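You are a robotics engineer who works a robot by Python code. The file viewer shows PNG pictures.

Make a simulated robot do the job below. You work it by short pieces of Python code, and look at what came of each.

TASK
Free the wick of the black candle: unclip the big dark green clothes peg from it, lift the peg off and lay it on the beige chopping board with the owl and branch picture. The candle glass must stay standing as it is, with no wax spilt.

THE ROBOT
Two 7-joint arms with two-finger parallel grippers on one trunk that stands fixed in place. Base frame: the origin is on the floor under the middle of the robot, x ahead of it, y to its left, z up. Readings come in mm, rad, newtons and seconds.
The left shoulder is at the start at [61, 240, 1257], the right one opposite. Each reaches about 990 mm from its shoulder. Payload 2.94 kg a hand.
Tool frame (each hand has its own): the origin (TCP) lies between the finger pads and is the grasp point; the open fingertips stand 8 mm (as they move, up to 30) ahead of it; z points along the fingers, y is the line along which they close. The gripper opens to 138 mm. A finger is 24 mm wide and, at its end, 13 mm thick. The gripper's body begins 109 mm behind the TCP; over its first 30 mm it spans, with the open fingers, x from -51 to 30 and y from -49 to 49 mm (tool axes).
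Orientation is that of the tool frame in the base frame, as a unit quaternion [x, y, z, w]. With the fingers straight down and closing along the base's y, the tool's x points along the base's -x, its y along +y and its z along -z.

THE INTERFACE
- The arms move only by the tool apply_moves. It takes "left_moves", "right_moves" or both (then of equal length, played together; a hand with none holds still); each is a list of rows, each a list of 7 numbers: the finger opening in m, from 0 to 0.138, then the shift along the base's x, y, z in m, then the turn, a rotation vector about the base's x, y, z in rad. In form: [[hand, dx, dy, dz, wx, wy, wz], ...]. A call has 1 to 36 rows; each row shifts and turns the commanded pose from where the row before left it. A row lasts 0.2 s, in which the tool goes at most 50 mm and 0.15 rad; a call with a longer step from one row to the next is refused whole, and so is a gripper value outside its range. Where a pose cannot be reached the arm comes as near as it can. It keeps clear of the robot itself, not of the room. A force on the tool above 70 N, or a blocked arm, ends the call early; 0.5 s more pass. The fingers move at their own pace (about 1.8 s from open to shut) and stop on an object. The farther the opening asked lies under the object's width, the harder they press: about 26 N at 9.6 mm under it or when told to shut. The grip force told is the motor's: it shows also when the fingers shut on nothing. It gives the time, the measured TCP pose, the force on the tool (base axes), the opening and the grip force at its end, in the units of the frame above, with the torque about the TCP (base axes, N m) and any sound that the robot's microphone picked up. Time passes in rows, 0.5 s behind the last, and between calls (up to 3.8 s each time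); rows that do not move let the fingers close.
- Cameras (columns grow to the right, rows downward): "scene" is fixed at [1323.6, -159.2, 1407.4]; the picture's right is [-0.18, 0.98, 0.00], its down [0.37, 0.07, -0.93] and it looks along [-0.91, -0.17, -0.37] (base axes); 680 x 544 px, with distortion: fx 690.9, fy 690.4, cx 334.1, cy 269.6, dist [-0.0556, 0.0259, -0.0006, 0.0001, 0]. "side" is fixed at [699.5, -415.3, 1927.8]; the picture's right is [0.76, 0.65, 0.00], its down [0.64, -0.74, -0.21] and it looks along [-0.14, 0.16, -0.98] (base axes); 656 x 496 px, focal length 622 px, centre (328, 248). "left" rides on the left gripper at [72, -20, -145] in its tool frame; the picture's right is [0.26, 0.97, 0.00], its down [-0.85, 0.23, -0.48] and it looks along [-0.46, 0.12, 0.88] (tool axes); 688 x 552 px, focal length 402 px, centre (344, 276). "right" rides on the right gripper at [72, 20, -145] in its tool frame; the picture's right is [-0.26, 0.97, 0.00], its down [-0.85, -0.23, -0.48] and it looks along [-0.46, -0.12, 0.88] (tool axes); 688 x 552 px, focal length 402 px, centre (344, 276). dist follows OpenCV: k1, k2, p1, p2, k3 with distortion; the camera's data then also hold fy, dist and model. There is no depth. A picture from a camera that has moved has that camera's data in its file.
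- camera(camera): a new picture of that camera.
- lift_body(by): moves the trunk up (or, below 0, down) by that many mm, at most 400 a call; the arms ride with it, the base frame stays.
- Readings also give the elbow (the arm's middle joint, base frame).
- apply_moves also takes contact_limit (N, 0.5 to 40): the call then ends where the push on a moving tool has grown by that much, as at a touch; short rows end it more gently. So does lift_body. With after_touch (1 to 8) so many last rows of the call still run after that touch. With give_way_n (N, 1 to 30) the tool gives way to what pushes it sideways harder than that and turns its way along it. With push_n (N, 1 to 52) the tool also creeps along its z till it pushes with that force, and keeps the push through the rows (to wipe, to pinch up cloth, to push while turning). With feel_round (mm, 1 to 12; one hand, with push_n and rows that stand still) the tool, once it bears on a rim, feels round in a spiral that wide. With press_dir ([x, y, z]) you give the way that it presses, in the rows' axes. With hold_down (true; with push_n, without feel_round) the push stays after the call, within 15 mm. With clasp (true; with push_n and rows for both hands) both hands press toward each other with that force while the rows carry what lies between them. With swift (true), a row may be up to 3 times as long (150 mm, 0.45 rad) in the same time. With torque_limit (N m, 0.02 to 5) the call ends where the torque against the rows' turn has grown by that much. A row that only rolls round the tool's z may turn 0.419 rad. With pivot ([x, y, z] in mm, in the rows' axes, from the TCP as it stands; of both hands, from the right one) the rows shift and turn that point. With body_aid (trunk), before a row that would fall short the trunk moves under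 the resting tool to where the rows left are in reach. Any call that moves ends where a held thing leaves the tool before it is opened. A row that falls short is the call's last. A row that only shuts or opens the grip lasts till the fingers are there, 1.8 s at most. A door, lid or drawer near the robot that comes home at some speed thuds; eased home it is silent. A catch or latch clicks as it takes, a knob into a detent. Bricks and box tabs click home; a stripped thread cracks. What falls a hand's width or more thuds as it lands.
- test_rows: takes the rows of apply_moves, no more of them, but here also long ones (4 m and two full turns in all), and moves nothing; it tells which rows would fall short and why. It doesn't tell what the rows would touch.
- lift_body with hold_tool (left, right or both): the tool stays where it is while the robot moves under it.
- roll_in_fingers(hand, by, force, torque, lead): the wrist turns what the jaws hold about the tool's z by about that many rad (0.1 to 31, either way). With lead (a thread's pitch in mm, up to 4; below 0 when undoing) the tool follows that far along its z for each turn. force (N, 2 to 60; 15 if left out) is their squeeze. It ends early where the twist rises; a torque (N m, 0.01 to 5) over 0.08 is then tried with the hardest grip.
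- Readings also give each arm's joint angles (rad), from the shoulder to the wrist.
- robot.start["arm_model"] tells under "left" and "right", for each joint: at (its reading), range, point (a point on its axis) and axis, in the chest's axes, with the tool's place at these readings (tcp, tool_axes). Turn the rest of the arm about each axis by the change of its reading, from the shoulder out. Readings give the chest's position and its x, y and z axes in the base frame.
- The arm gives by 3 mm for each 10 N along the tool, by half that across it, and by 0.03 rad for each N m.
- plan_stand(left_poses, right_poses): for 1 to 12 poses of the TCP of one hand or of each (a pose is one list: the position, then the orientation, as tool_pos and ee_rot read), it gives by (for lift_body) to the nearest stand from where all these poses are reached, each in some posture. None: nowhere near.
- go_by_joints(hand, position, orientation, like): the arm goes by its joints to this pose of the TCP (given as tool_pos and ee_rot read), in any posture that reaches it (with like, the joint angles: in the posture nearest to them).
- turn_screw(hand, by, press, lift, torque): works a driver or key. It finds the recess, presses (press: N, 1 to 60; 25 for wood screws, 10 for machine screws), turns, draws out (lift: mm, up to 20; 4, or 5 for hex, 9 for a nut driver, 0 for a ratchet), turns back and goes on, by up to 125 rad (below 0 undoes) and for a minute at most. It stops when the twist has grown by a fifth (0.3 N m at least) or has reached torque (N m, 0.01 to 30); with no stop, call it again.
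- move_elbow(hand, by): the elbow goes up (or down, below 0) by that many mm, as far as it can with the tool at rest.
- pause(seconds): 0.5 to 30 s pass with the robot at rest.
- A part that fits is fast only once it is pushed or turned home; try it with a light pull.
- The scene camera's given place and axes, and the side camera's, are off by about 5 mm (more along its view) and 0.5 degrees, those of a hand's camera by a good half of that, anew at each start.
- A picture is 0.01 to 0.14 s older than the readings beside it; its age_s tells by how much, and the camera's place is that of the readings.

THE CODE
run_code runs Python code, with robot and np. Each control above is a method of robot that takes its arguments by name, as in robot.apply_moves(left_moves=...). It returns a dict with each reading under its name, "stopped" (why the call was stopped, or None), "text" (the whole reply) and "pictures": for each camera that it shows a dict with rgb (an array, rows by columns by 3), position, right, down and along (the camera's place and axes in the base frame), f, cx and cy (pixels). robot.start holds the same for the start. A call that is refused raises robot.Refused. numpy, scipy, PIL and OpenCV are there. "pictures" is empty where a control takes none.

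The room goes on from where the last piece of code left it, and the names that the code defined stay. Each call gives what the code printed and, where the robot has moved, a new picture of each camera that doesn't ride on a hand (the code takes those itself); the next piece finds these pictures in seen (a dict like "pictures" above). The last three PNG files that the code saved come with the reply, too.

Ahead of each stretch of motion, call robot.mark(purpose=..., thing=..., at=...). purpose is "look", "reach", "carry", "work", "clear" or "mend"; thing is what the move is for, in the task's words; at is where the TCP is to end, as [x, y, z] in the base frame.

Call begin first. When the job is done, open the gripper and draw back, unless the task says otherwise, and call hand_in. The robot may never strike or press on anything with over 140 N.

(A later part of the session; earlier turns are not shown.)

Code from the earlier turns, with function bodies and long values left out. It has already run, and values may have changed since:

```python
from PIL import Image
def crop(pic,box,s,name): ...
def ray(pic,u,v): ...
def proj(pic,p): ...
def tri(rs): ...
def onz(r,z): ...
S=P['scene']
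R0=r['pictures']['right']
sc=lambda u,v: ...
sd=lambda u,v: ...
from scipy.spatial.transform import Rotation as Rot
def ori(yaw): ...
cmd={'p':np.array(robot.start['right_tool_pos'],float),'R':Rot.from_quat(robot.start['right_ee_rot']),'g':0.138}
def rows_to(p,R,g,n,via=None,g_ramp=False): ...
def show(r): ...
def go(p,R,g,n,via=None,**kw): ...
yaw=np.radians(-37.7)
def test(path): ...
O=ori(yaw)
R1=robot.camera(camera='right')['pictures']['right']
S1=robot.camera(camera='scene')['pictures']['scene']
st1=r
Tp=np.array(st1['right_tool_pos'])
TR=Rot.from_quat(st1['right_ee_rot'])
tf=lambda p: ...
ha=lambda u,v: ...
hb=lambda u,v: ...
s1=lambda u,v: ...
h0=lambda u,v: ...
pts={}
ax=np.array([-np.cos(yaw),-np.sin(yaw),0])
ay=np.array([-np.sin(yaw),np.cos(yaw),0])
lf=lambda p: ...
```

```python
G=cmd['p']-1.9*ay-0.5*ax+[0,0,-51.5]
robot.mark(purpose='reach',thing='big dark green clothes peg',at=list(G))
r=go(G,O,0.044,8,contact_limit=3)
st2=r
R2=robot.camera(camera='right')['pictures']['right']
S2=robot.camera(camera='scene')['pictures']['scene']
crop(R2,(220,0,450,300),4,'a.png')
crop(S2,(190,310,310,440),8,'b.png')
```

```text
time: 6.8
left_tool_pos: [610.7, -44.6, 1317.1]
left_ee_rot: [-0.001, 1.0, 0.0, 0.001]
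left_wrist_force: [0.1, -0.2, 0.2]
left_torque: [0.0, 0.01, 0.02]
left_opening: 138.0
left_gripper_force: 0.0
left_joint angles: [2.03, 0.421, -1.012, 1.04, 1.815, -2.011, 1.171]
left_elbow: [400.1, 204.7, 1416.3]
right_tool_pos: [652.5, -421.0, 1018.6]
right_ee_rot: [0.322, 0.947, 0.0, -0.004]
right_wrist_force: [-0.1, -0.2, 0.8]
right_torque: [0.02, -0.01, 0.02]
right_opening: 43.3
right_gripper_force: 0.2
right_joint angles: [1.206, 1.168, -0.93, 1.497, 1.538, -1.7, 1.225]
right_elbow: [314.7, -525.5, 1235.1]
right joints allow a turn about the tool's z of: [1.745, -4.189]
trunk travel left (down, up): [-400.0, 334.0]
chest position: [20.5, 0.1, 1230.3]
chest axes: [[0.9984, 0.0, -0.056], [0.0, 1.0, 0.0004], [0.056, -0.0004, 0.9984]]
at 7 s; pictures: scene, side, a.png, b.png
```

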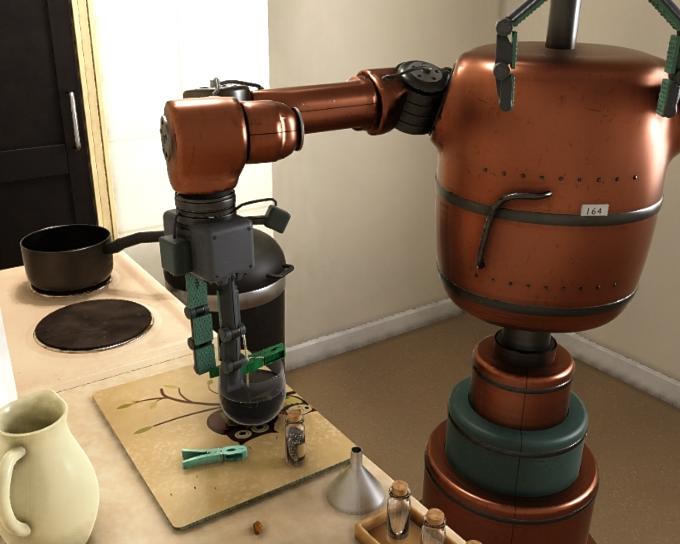

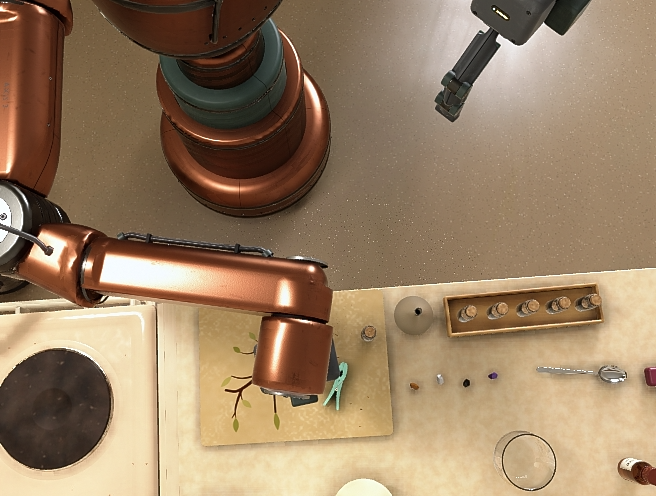

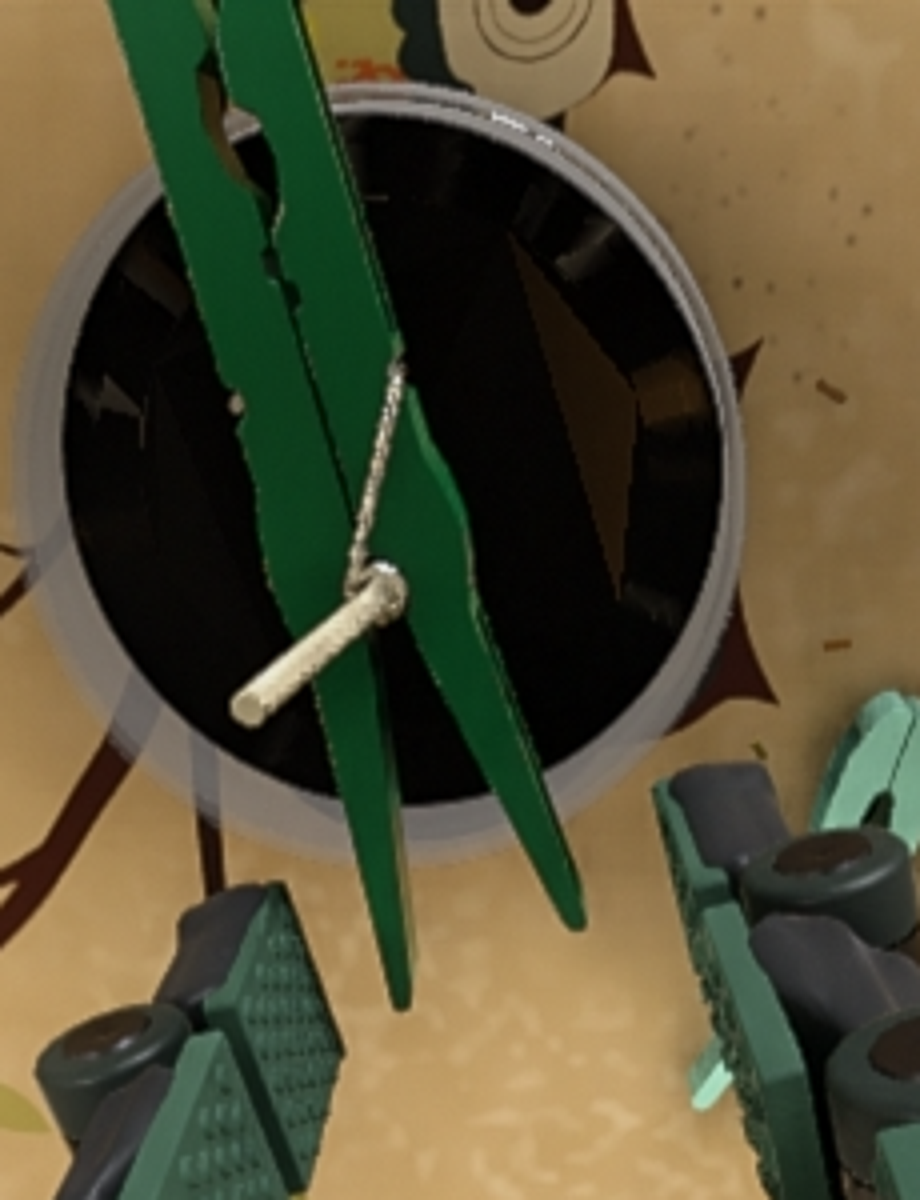

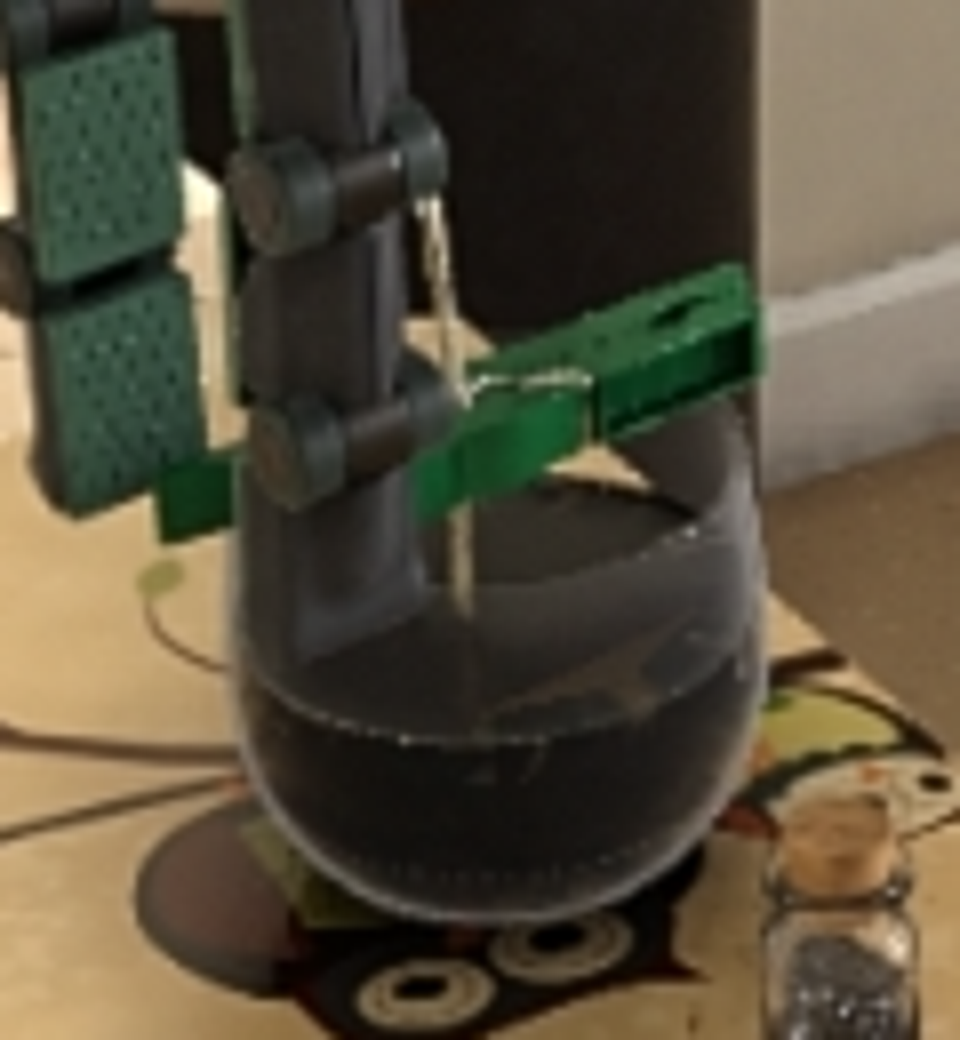

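```python
Tp=np.array(st2['right_tool_pos'])
h2=lambda u,v:ray(R2,220+u/4-.5,v/4-.5)
s2=lambda u,v:ray(S2,190+u/8-.5,310+v/8-.5)
for n,a,b in [('tip far',(345,1052),(75,518)),('tailA',(402,1008),(158,465)),('coil',(378,597),(456,395)),('wicktop',(247,708),(423,140))]:
    p,e=tri([h2(*a),s2(*b)]);print(n,lf(p),e)
print([lf(onz(h2(*a),984.2)) for a in [(283,884),(345,1052),(654,787)]])
print([lf(onz(h2(*a),992.8)) for a in [(392,1005),(587,922),(378,597),(217,25)]])
```

```text
tip far [-11.  -22.4 982.9] [1.3, 1.3]
tailA [ -2.5 -11.6 993.4] [1.2, 1.2]
coil [ 4.330e+01 -4.000e-01  9.932e+02] [1.0, 1.0]
wicktop [  44.4   -8.3 1033.2] [0.4, 0.4]
[array([ 13.8, -21.5, 984.2]), array([ -9.4, -21.1, 984.2]), array([ 13.9,  23.7, 984.2])]
[array([ -1.1, -11.9, 992.8]), array([  3.1,  12.7, 992.8]), array([4.390e+01, 2.000e-01, 9.928e+02]), array([9.520e+01, 8.000e-01, 9.928e+02])]
at 7 s; pictures: none, as the robot has not moved
```

```python
G=cmd['p']-0.7*ay
robot.mark(purpose='work',thing='big dark green clothes peg',at=list(G))
d=-0.7*ay/1000
rows=[[0.034,d[0],d[1],0,0,0,0]]+[[g,0,0,0,0,0,0] for g in (0.028,0.024,0.020,0.016,0.012,0.007,0.007,0.007)]
r=robot.apply_moves(right_moves=rows);cmd.update(p=G,g=0.007);show(r);st3=r
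R3=robot.camera(camera='right')['pictures']['right']
S3=robot.camera(camera='scene')['pictures']['scene']
crop(R3,(220,0,450,300),4,'a.png')
crop(S3,(190,310,310,440),8,'b.png')
```

```text
{'stopped': None, 'time': 9.7, 'right_tool_pos': [652.7, -421.2, 1018.9], 'right_ee_rot': [0.325, 0.946, -0.001, -0.002], 'right_wrist_force': [0.1, 0.0, 0.5], 'right_mean force': [0.09, -0.36, 0.24], 'right_torque': [-0.01, -0.04, 0.01], 'right_opening': 17.0, 'right_gripper_force': 17.4, 'right_joint angles': [1.206, 1.168, -0.929, 1.496, 1.536, -1.702, 1.232], 'right_elbow': [314.7, -525.5, 1235.1], "right joints allow a turn about the tool's z of": [1.745, -4.189]}
at 10 s; pictures: scene, side, a.png, b.png
```

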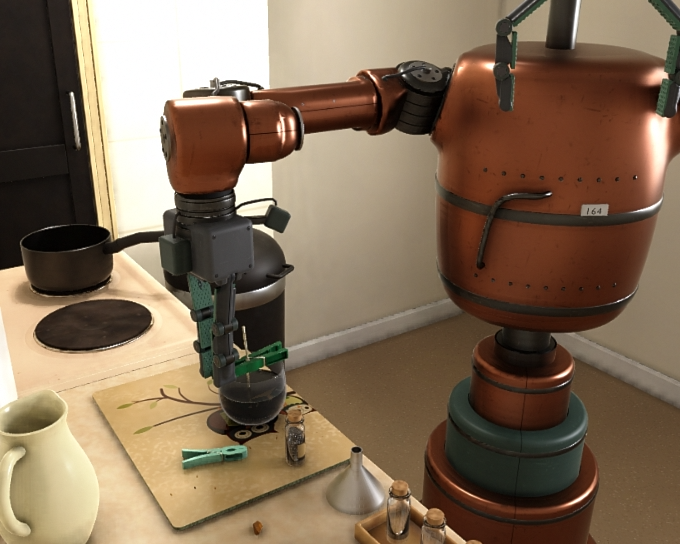

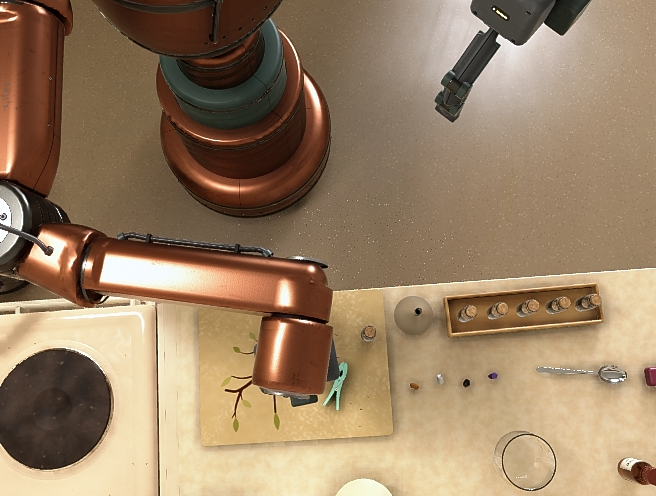

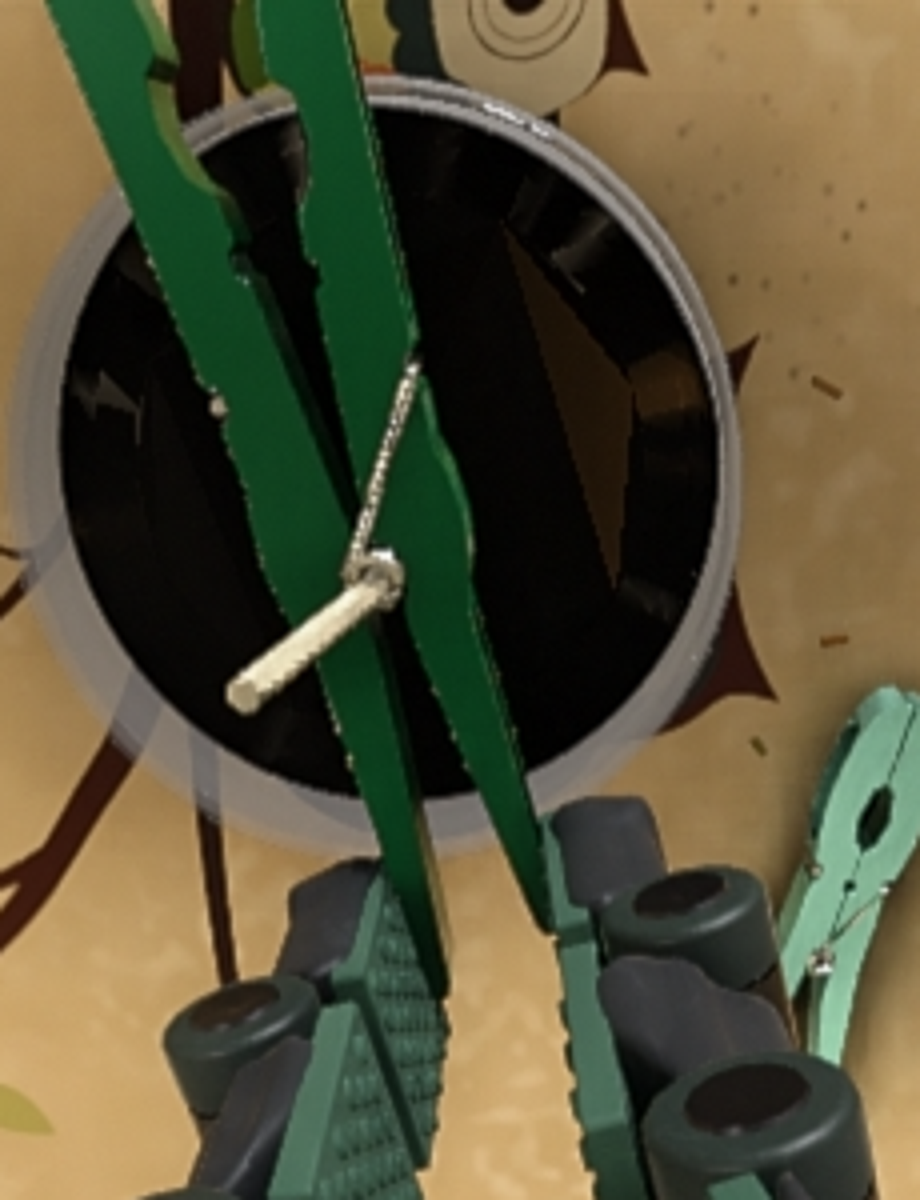

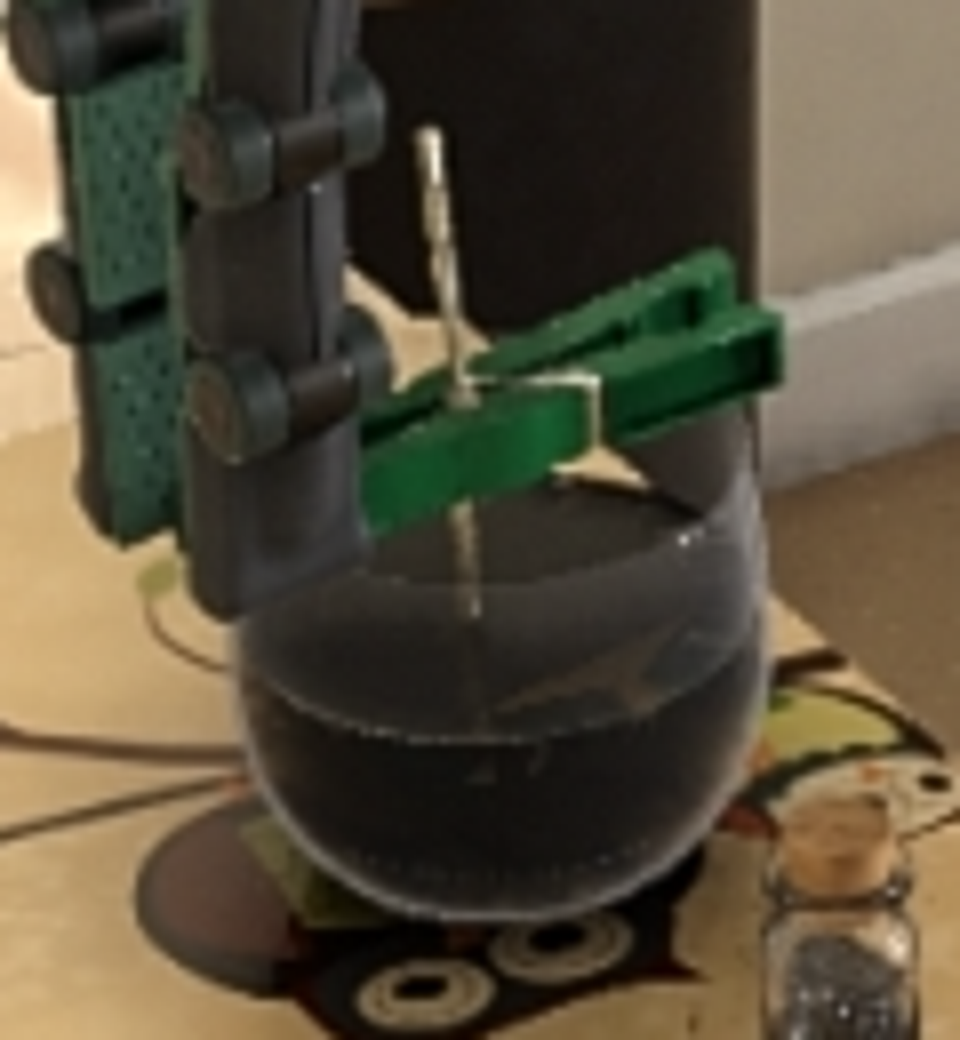

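```python
r=robot.apply_moves(right_moves=[[0.0,0,0,0,0,0,0]]*2);cmd.update(g=0.0);show(r);st4=r
R4=robot.camera(camera='right')['pictures']['right']
S4=robot.camera(camera='scene')['pictures']['scene']
crop(R4,(220,0,450,300),4,'a.png')
crop(S4,(190,310,310,440),8,'b.png')
```

```text
{'stopped': None, 'time': 10.2, 'right_tool_pos': [652.7, -421.1, 1019.0], 'right_ee_rot': [0.325, 0.946, -0.001, -0.002], 'right_wrist_force': [0.4, -1.0, 0.4], 'right_mean force': [0.16, -0.72, 0.02], 'right_torque': [-0.02, -0.01, 0.01], 'right_opening': 17.0, 'right_gripper_force': 16.6, 'right_joint angles': [1.206, 1.168, -0.929, 1.496, 1.536, -1.702, 1.232], 'right_elbow': [314.7, -525.5, 1235.1], "right joints allow a turn about the tool's z of": [1.745, -4.189]}
at 10 s; pictures: scene, side, a.png, b.png
```

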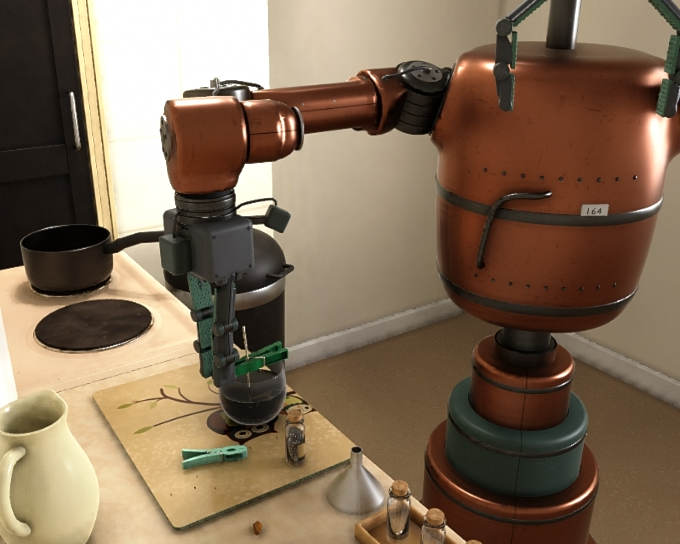

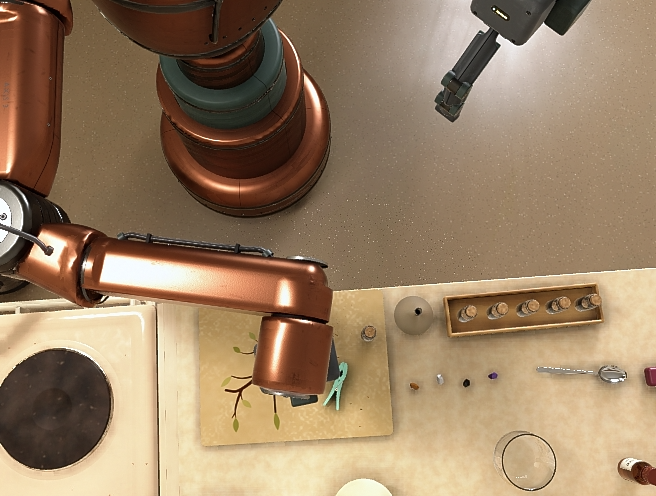

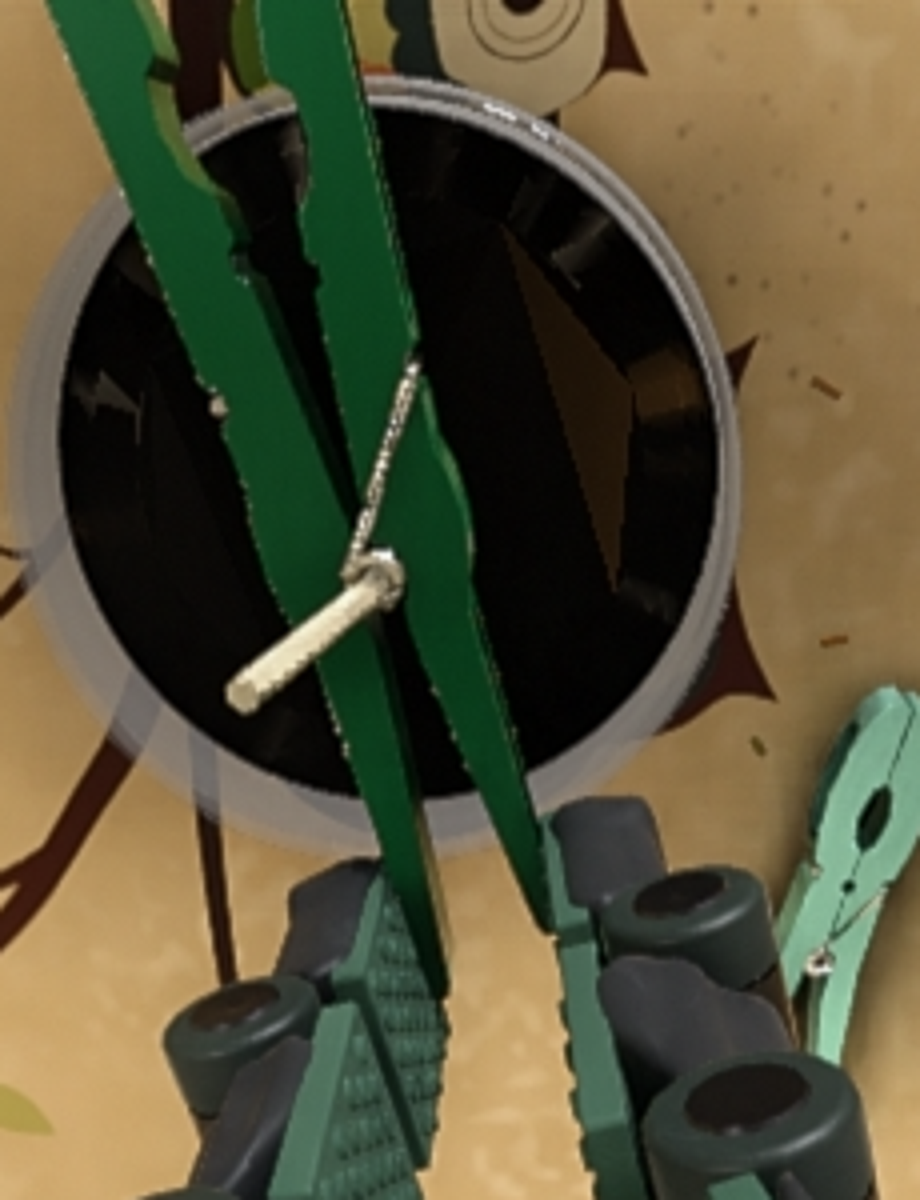

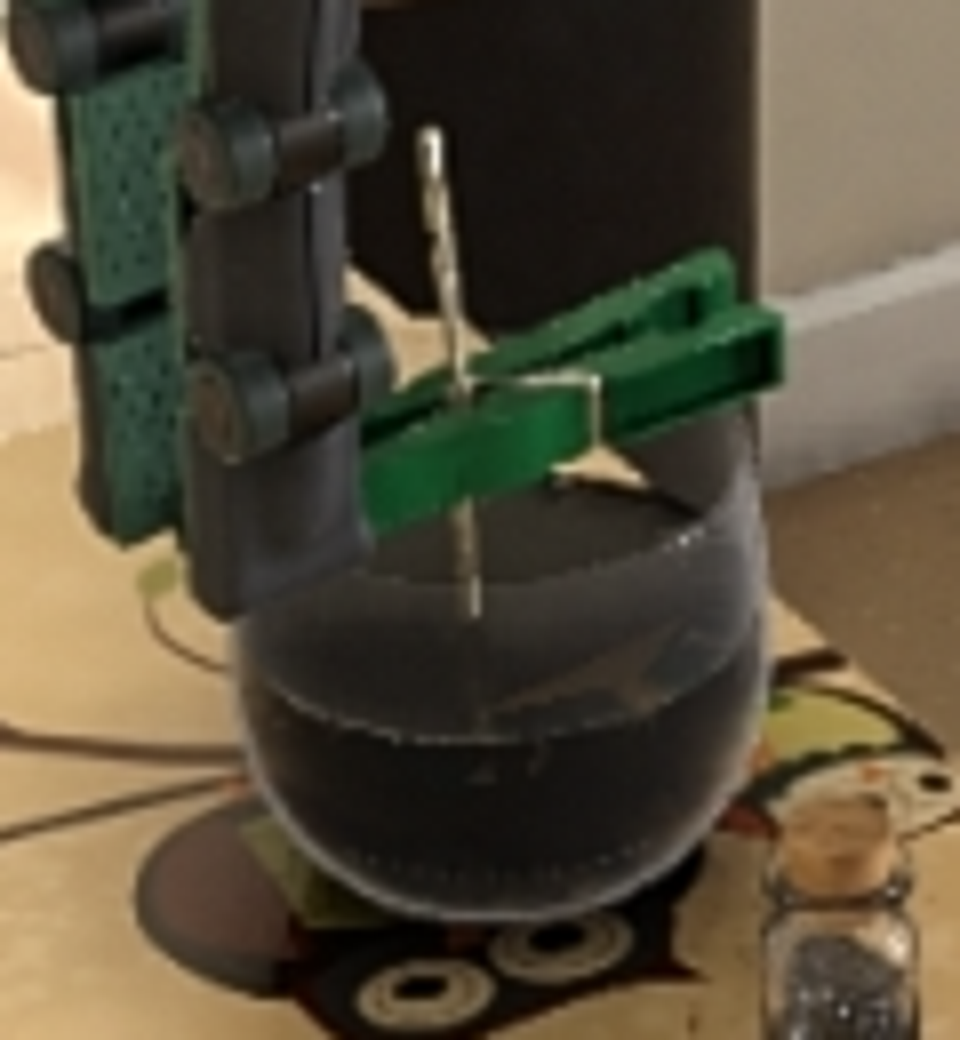

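```python
G0=cmd['p'].copy()
robot.mark(purpose='carry',thing='big dark green clothes peg',at=list(G0+[0,0,70]-8*ay+ax))
r=go(G0+[0,0,7]-0.4*ay,O,0.0,5,contact_limit=2);st5=r
R5=robot.camera(camera='right')['pictures']['right']
S5=robot.camera(camera='scene')['pictures']['scene']
crop(R5,(220,0,450,300),4,'a.png')
crop(S5,(190,310,310,440),8,'b.png')
```

```text
time: 11.5
left_tool_pos: [610.9, -44.6, 1317.0]
left_ee_rot: [-0.001, 1.0, 0.0, 0.001]
left_wrist_force: [0.9, -0.3, -0.7]
left_torque: [-0.03, 0.0, -0.04]
left_opening: 138.0
left_gripper_force: 0.2
left_joint angles: [2.03, 0.421, -1.012, 1.038, 1.815, -2.011, 1.171]
left_elbow: [400.1, 204.7, 1416.3]
right_tool_pos: [651.4, -422.9, 1025.5]
right_ee_rot: [0.325, 0.946, 0.0, -0.002]
right_wrist_force: [0.9, 0.0, 0.0]
right_torque: [-0.03, -0.03, -0.04]
right_opening: 17.0
right_gripper_force: 16.5
right_joint angles: [1.21, 1.175, -0.923, 1.501, 1.543, -1.709, 1.236]
right_elbow: [312.5, -523.9, 1239.9]
right joints allow a turn about the tool's z of: [1.745, -4.189]
trunk travel left (down, up): [-400.0, 334.0]
chest position: [20.6, 0.1, 1230.3]
chest axes: [[0.9984, 0.0, -0.0561], [0.0, 1.0, 0.0004], [0.0561, -0.0004, 0.9984]]
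at 12 s; pictures: scene, side, a.png, b.png
```

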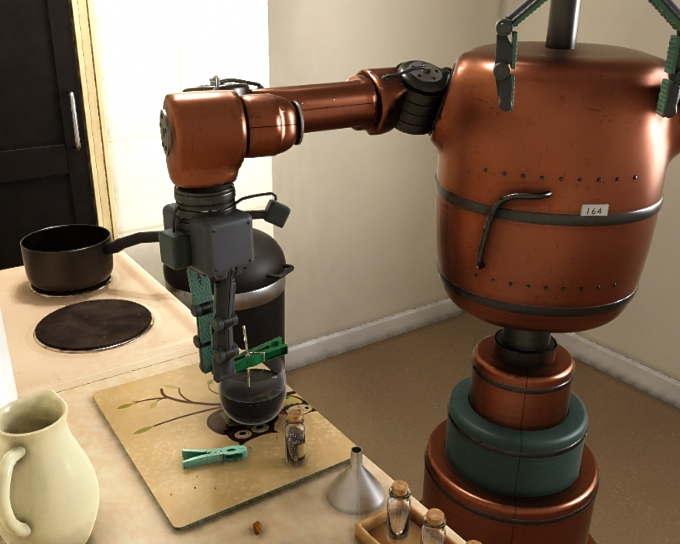

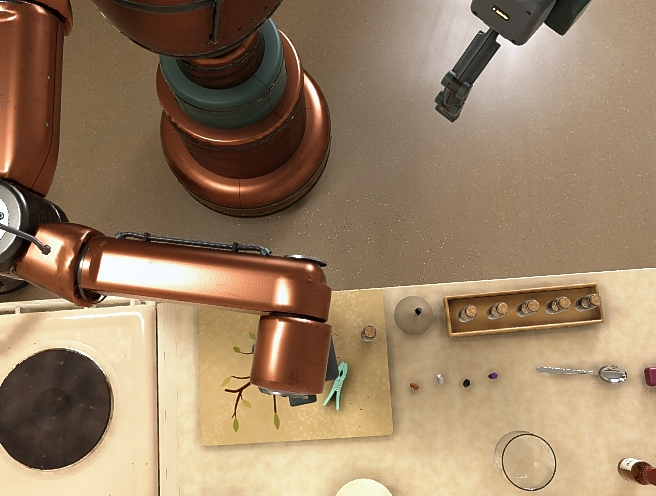

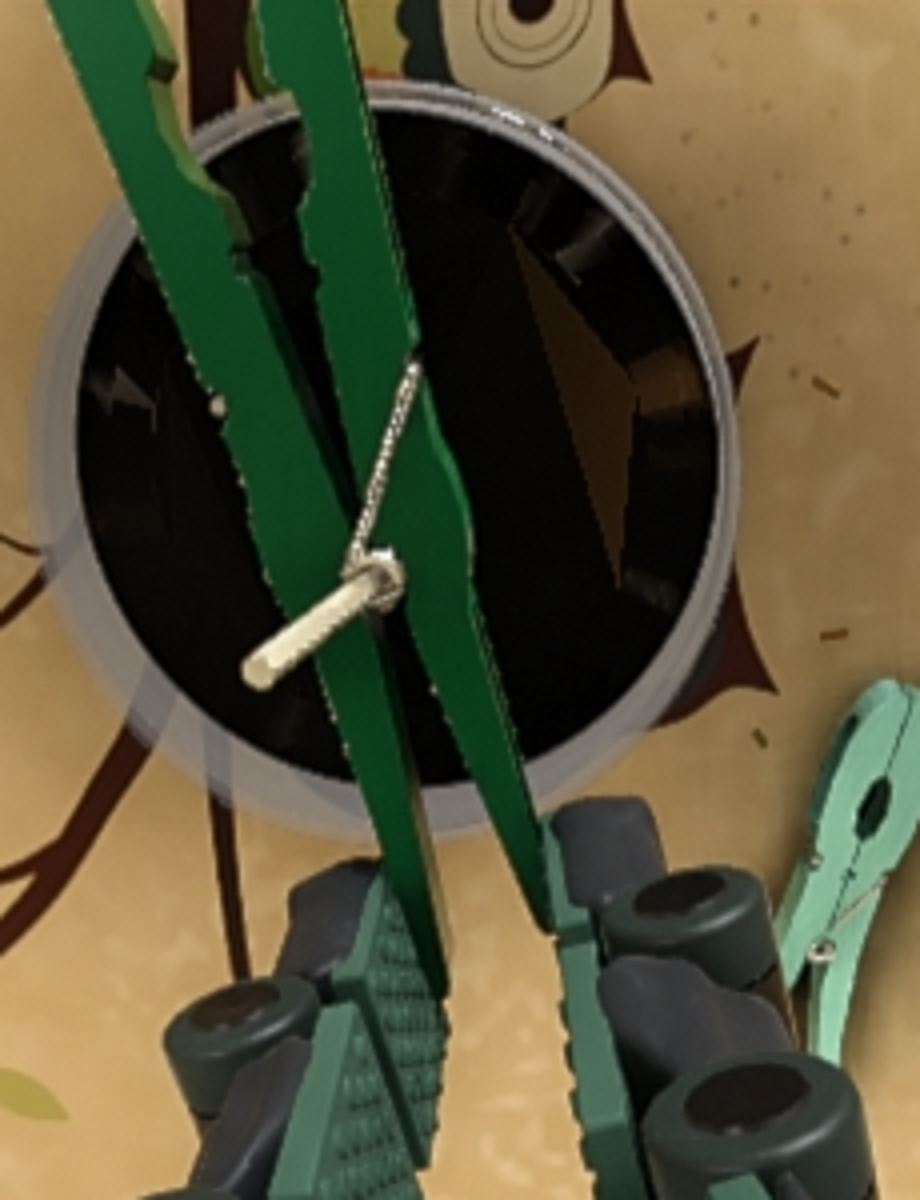

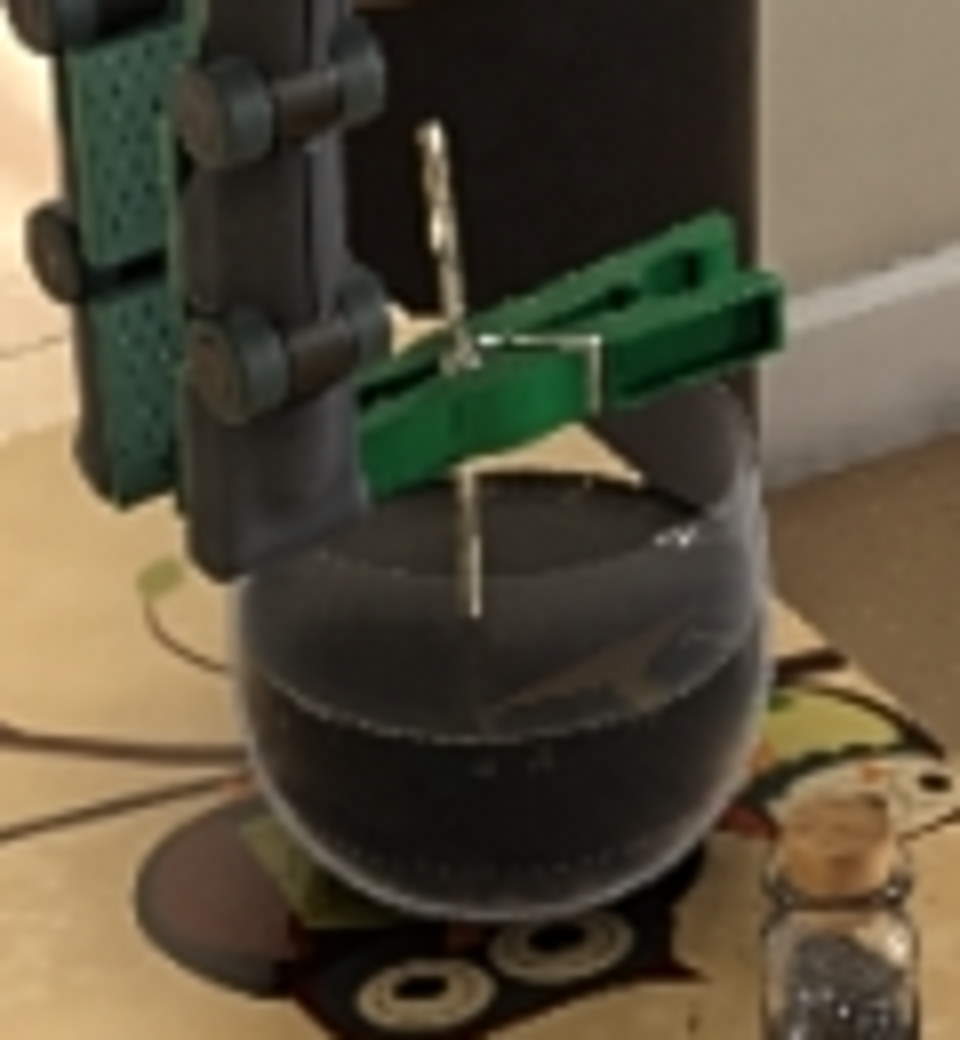

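```python
dz=np.array([2,3,4,4.5,4.5,4.5,4.5,4.5,4.5,4.5,4.5,4.5,4.5,4.5,4.5])
zz=7+np.r_[0,np.cumsum(dz)]
yy=np.interp(zz,[7,16,26,36,47,53,80],[0,-0.3,-1.5,-3.2,-5.2,-6,-6])
xx=np.interp(zz,[7,53],[0,1])
rows=[[0.0]+list(((yy[i+1]-yy[i])*ay+(xx[i+1]-xx[i])*ax+[0,0,dz[i]])/1000)+[0,0,0] for i in range(len(dz))]
r=robot.apply_moves(right_moves=rows,contact_limit=2);show(r);st6=r
cmd['p']=cmd['p']+np.sum(np.array(rows)[:,1:4],0)*1000 if not r['stopped'] else np.array(r['right_tool_pos'])
R6=robot.camera(camera='right')['pictures']['right']
S6=robot.camera(camera='scene')['pictures']['scene']
Image.fromarray(R6['rgb']).save('a.png')
crop(S6,(190,280,310,440),6,'b.png')
```

```text
{'stopped': None, 'time': 15.1, 'right_tool_pos': [647.0, -426.8, 1088.3], 'right_ee_rot': [0.325, 0.946, 0.001, -0.003], 'right_wrist_force': [0.2, 0.1, 0.1], 'right_torque': [-0.04, -0.02, -0.01], 'right_opening': 17.0, 'right_gripper_force': 16.0, 'right_joint angles': [1.319, 1.208, -0.922, 1.478, 1.609, -1.801, 1.227], 'right_elbow': [313.9, -524.9, 1267.5], "right joints allow a turn about the tool's z of": [1.745, -4.189]}
at 15 s; pictures: scene, side, a.png, b.png
```

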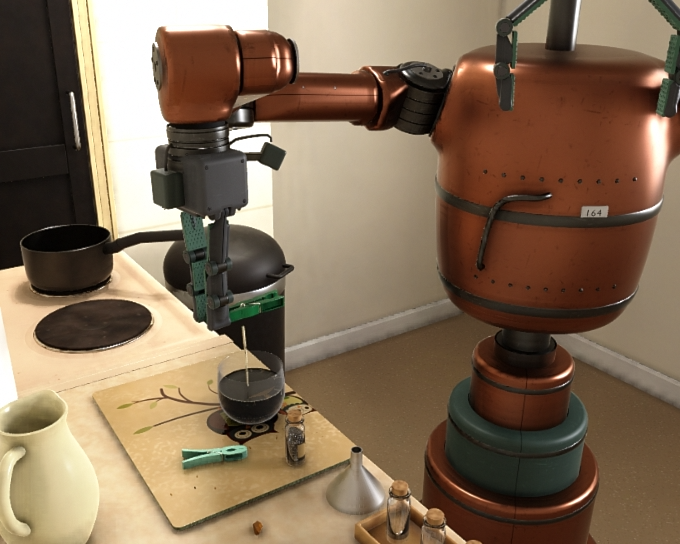

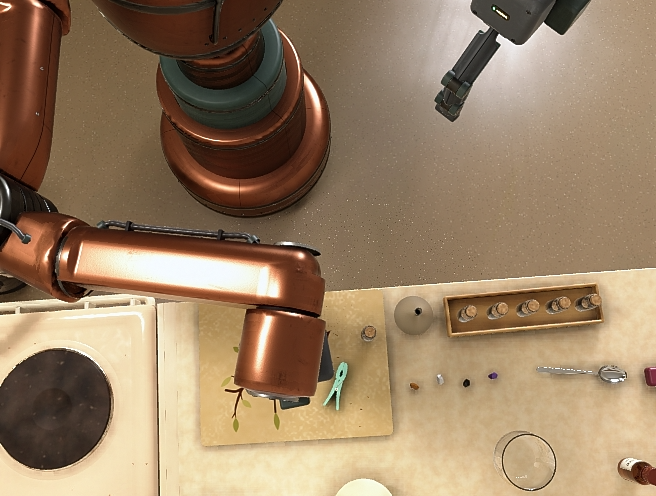

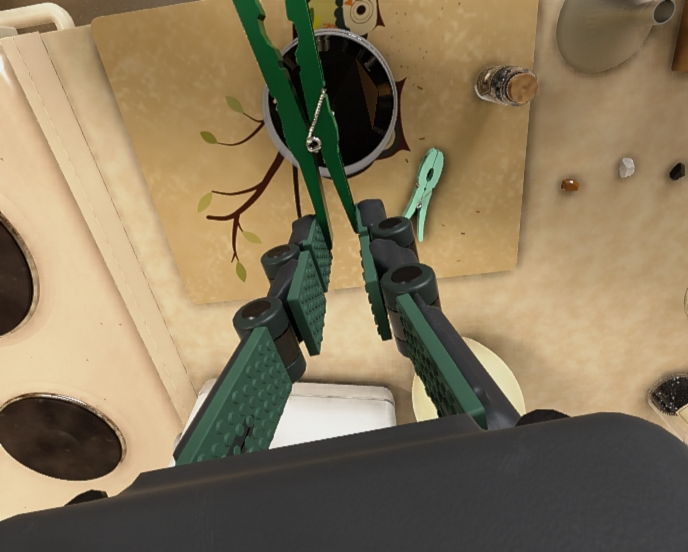

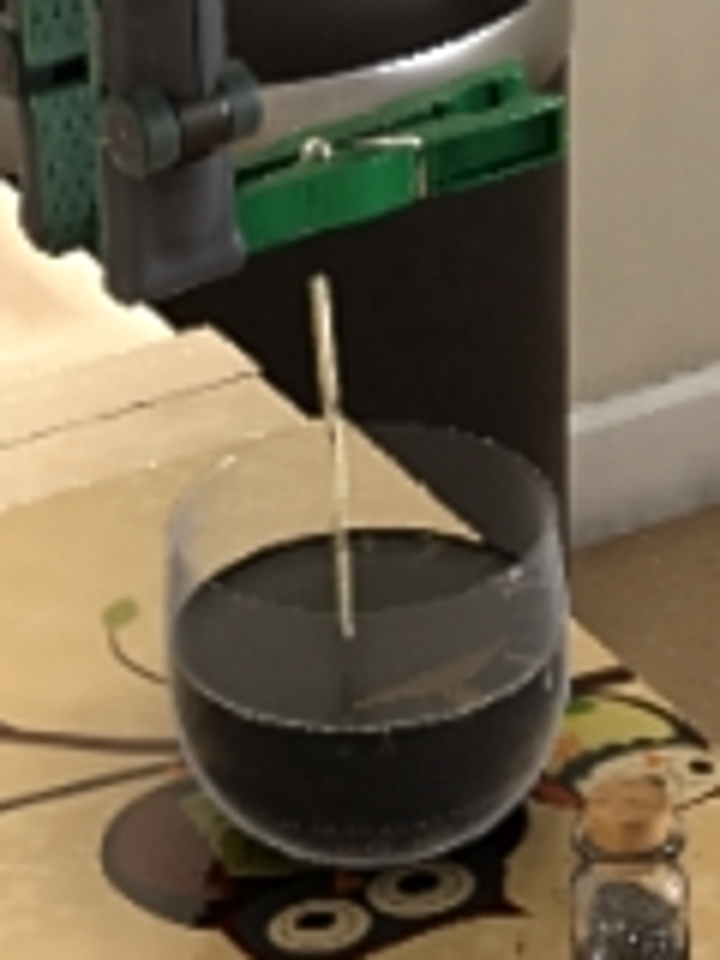

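```python
print(tri([ray(S,124,406),ray(R6,205,202)]),tri([ray(S,141,430),ray(R6,241,271)]),tri([ray(S,210,382),ray(R6,234,104)]))
robot.mark(purpose='carry',thing='big dark green clothes peg',at=[619,-523,951])
r=go([619,-523,960],O,0.0,12,via=[[625,-510,1095],[619,-523,1050]])
if not r['stopped']:
    r=robot.apply_moves(right_moves=[[0,0,0,-0.0015,0,0,0]]*3+[[0,0,0,-0.001,0,0,0]]*8,contact_limit=2);show(r)
    cmd['p']=np.array(r['right_tool_pos'],float)
st7=r
R7=robot.camera(camera='right')['pictures']['right']
S7=robot.camera(camera='scene')['pictures']['scene']
Image.fromarray(R7['rgb']).save('a.png')
crop(S7,(110,340,250,450),7,'b.png')
```

```text
(array([ 572.3, -567.8,  866.3]), [25.8, 25.8]) (array([ 628.3, -555.8,  884.4]), [15.1, 15.1]) (array([ 558.6, -452.6,  917.3]), [15.8, 15.8])
time: 17.9
left_tool_pos: [611.0, -44.8, 1316.8]
left_ee_rot: [-0.001, 1.0, 0.0, 0.001]
left_wrist_force: [-1.1, 0.7, -0.1]
left_torque: [0.0, 0.0, 0.03]
left_opening: 138.0
left_gripper_force: 0.0
left_joint angles: [2.028, 0.422, -1.012, 1.042, 1.815, -2.011, 1.173]
left_elbow: [396.6, 204.0, 1416.5]
right_tool_pos: [619.8, -523.0, 961.4]
right_ee_rot: [0.325, 0.946, -0.002, 0.001]
right_wrist_force: [0.1, 0.2, -0.8]
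right_torque: [-0.01, -0.01, 0.0]
right_opening: 17.0
right_gripper_force: 17.1
right_joint angles: [1.045, 1.3, -0.937, 1.47, 1.532, -1.553, 1.049]
right_elbow: [263.0, -561.9, 1225.7]
right joints allow a turn about the tool's z of: [1.92, -4.014]
trunk travel left (down, up): [-400.0, 334.0]
chest position: [21.6, -0.1, 1231.5]
chest axes: [[0.9984, 0.0, -0.0559], [0.0, 1.0, 0.0005], [0.0559, -0.0005, 0.9984]]
{'stopped': "stopped in row 10 (right hand): the force on the tool changed by as much as was asked; the commanded pose now lies on the row's line, as far along as the tool got", 'time': 20.4, 'right_tool_pos': [621.0, -522.7, 952.2], 'right_ee_rot': [0.325, 0.946, -0.002, 0.0], 'right_wrist_force': [0.2, -0.5, -0.3], 'right_torque': [0.03, -0.01, -0.06], 'right_opening': 17.0, 'right_gripper_force': 16.5, 'right_joint angles': [1.033, 1.292, -0.939, 1.464, 1.525, -1.541, 1.047], 'right_elbow': [262.8, -561.7, 1219.8], "right joints allow a turn about the tool's z of": [1.92, -4.014]}
at 20 s; pictures: scene, side, a.png, b.png
```

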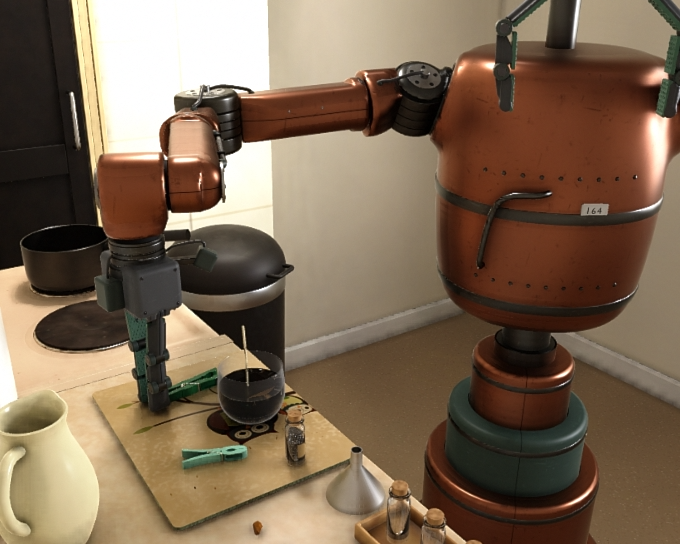

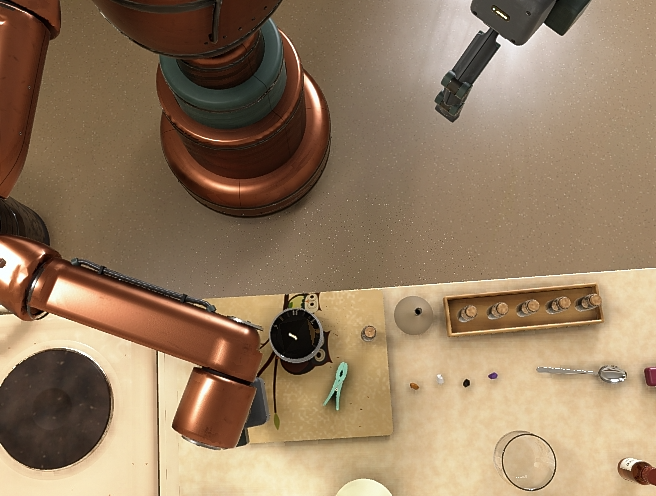

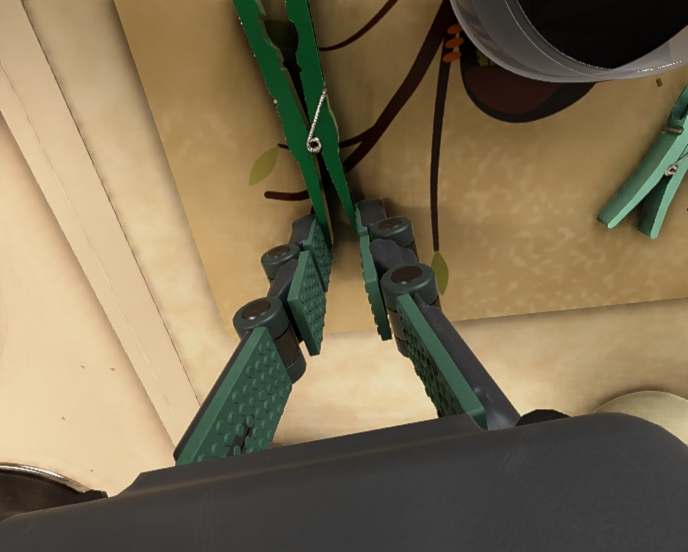

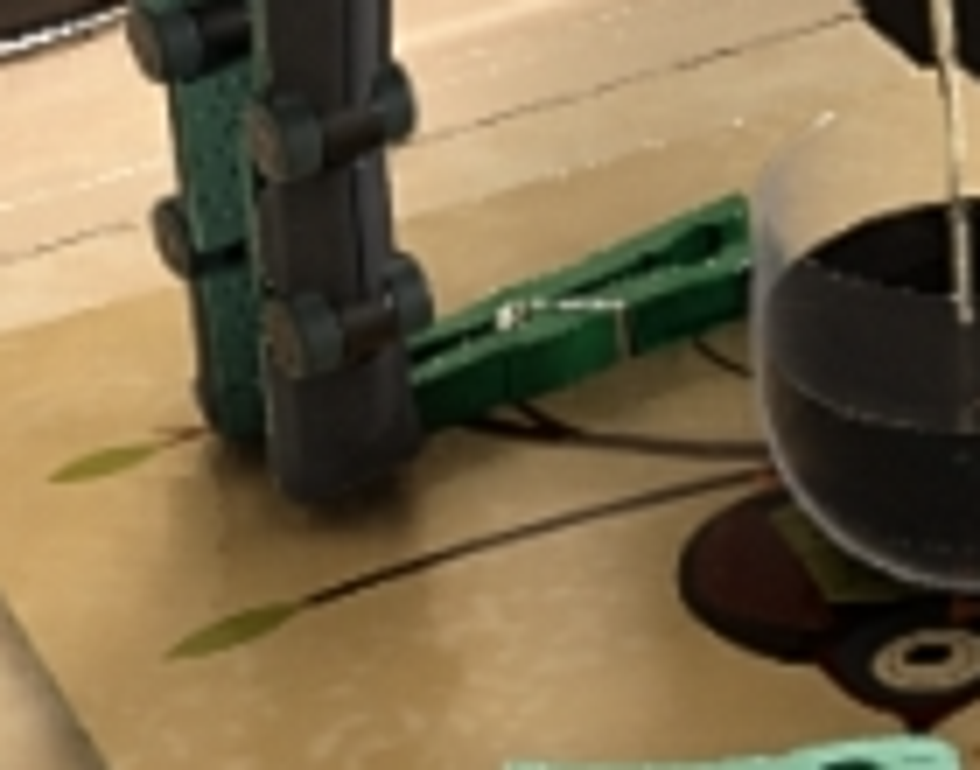

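```python
print('board',tri([ray(S7,110+560/7-.5,340+435/7-.5),ray(R7,371,135)]),'peg bottom',980.6-(1019-st7['right_tool_pos'][2]))
E=[560,-530,1130]
robot.mark(purpose='clear',thing='big dark green clothes peg',at=E)
r=robot.apply_moves(right_moves=[[g,0,0,0,0,0,0] for g in (0.014,0.018,0.022,0.026,0.044)]);show(r)
cmd['g']=0.044
R8=robot.camera(camera='right')['pictures']['right']
Image.fromarray(R8['rgb']).save('a.png')
if r['right_opening']>38:
    p=cmd['p']
    r=go(E,O,0.06,10,via=[p+[0,0,80],p+[0,0,160]])
R9=robot.camera(camera='right')['pictures']['right']
S9=robot.camera(camera='scene')['pictures']['scene']
Image.fromarray(R9['rgb']).save('b.png')
crop(S9,(80,300,400,544),3.5,'c.png')
```

```text
board (array([ 602.7, -481. ,  912.3]), [1.0, 1.0]) peg bottom 913.8000000000001
{'stopped': None, 'time': 22.8, 'right_tool_pos': [618.2, -522.6, 951.9], 'right_ee_rot': [0.325, 0.946, -0.001, 0.0], 'right_wrist_force': [-0.1, -0.1, -0.2], 'right_mean force': [0.04, 0.06, 0.02], 'right_torque': [-0.01, 0.04, 0.02], 'right_opening': 43.3, 'right_gripper_force': 0.0, 'right_joint angles': [1.031, 1.293, -0.937, 1.47, 1.525, -1.541, 1.047], 'right_elbow': [260.9, -563.1, 1221.5], "right joints allow a turn about the tool's z of": [1.92, -4.014]}
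time: 25.2
left_tool_pos: [610.7, -44.8, 1317.1]
left_ee_rot: [-0.001, 1.0, 0.0, 0.001]
left_wrist_force: [0.1, 0.2, -0.1]
left_torque: [-0.02, 0.03, 0.02]
left_opening: 138.0
left_gripper_force: 0.1
left_joint angles: [2.03, 0.421, -1.012, 1.038, 1.815, -2.012, 1.171]
left_elbow: [398.7, 202.8, 1417.1]
right_tool_pos: [558.5, -530.1, 1130.2]
right_ee_rot: [0.325, 0.946, -0.001, 0.001]
right_wrist_force: [-0.3, -0.7, -0.5]
right_torque: [-0.03, 0.01, 0.02]
right_opening: 59.7
right_gripper_force: 0.0
right_joint angles: [1.204, 1.52, -0.827, 1.632, 1.73, -1.805, 1.1]
right_elbow: [211.1, -581.9, 1304.3]
right joints allow a turn about the tool's z of: [1.92, -4.014]
trunk travel left (down, up): [-402.0, 332.0]
chest position: [21.0, -0.2, 1229.8]
chest axes: [[0.9984, 0.0001, -0.0562], [-0.0001, 1.0, 0.0004], [0.0562, -0.0004, 0.9984]]
at 25 s; pictures: scene, side, a.png, b.png, c.png
```

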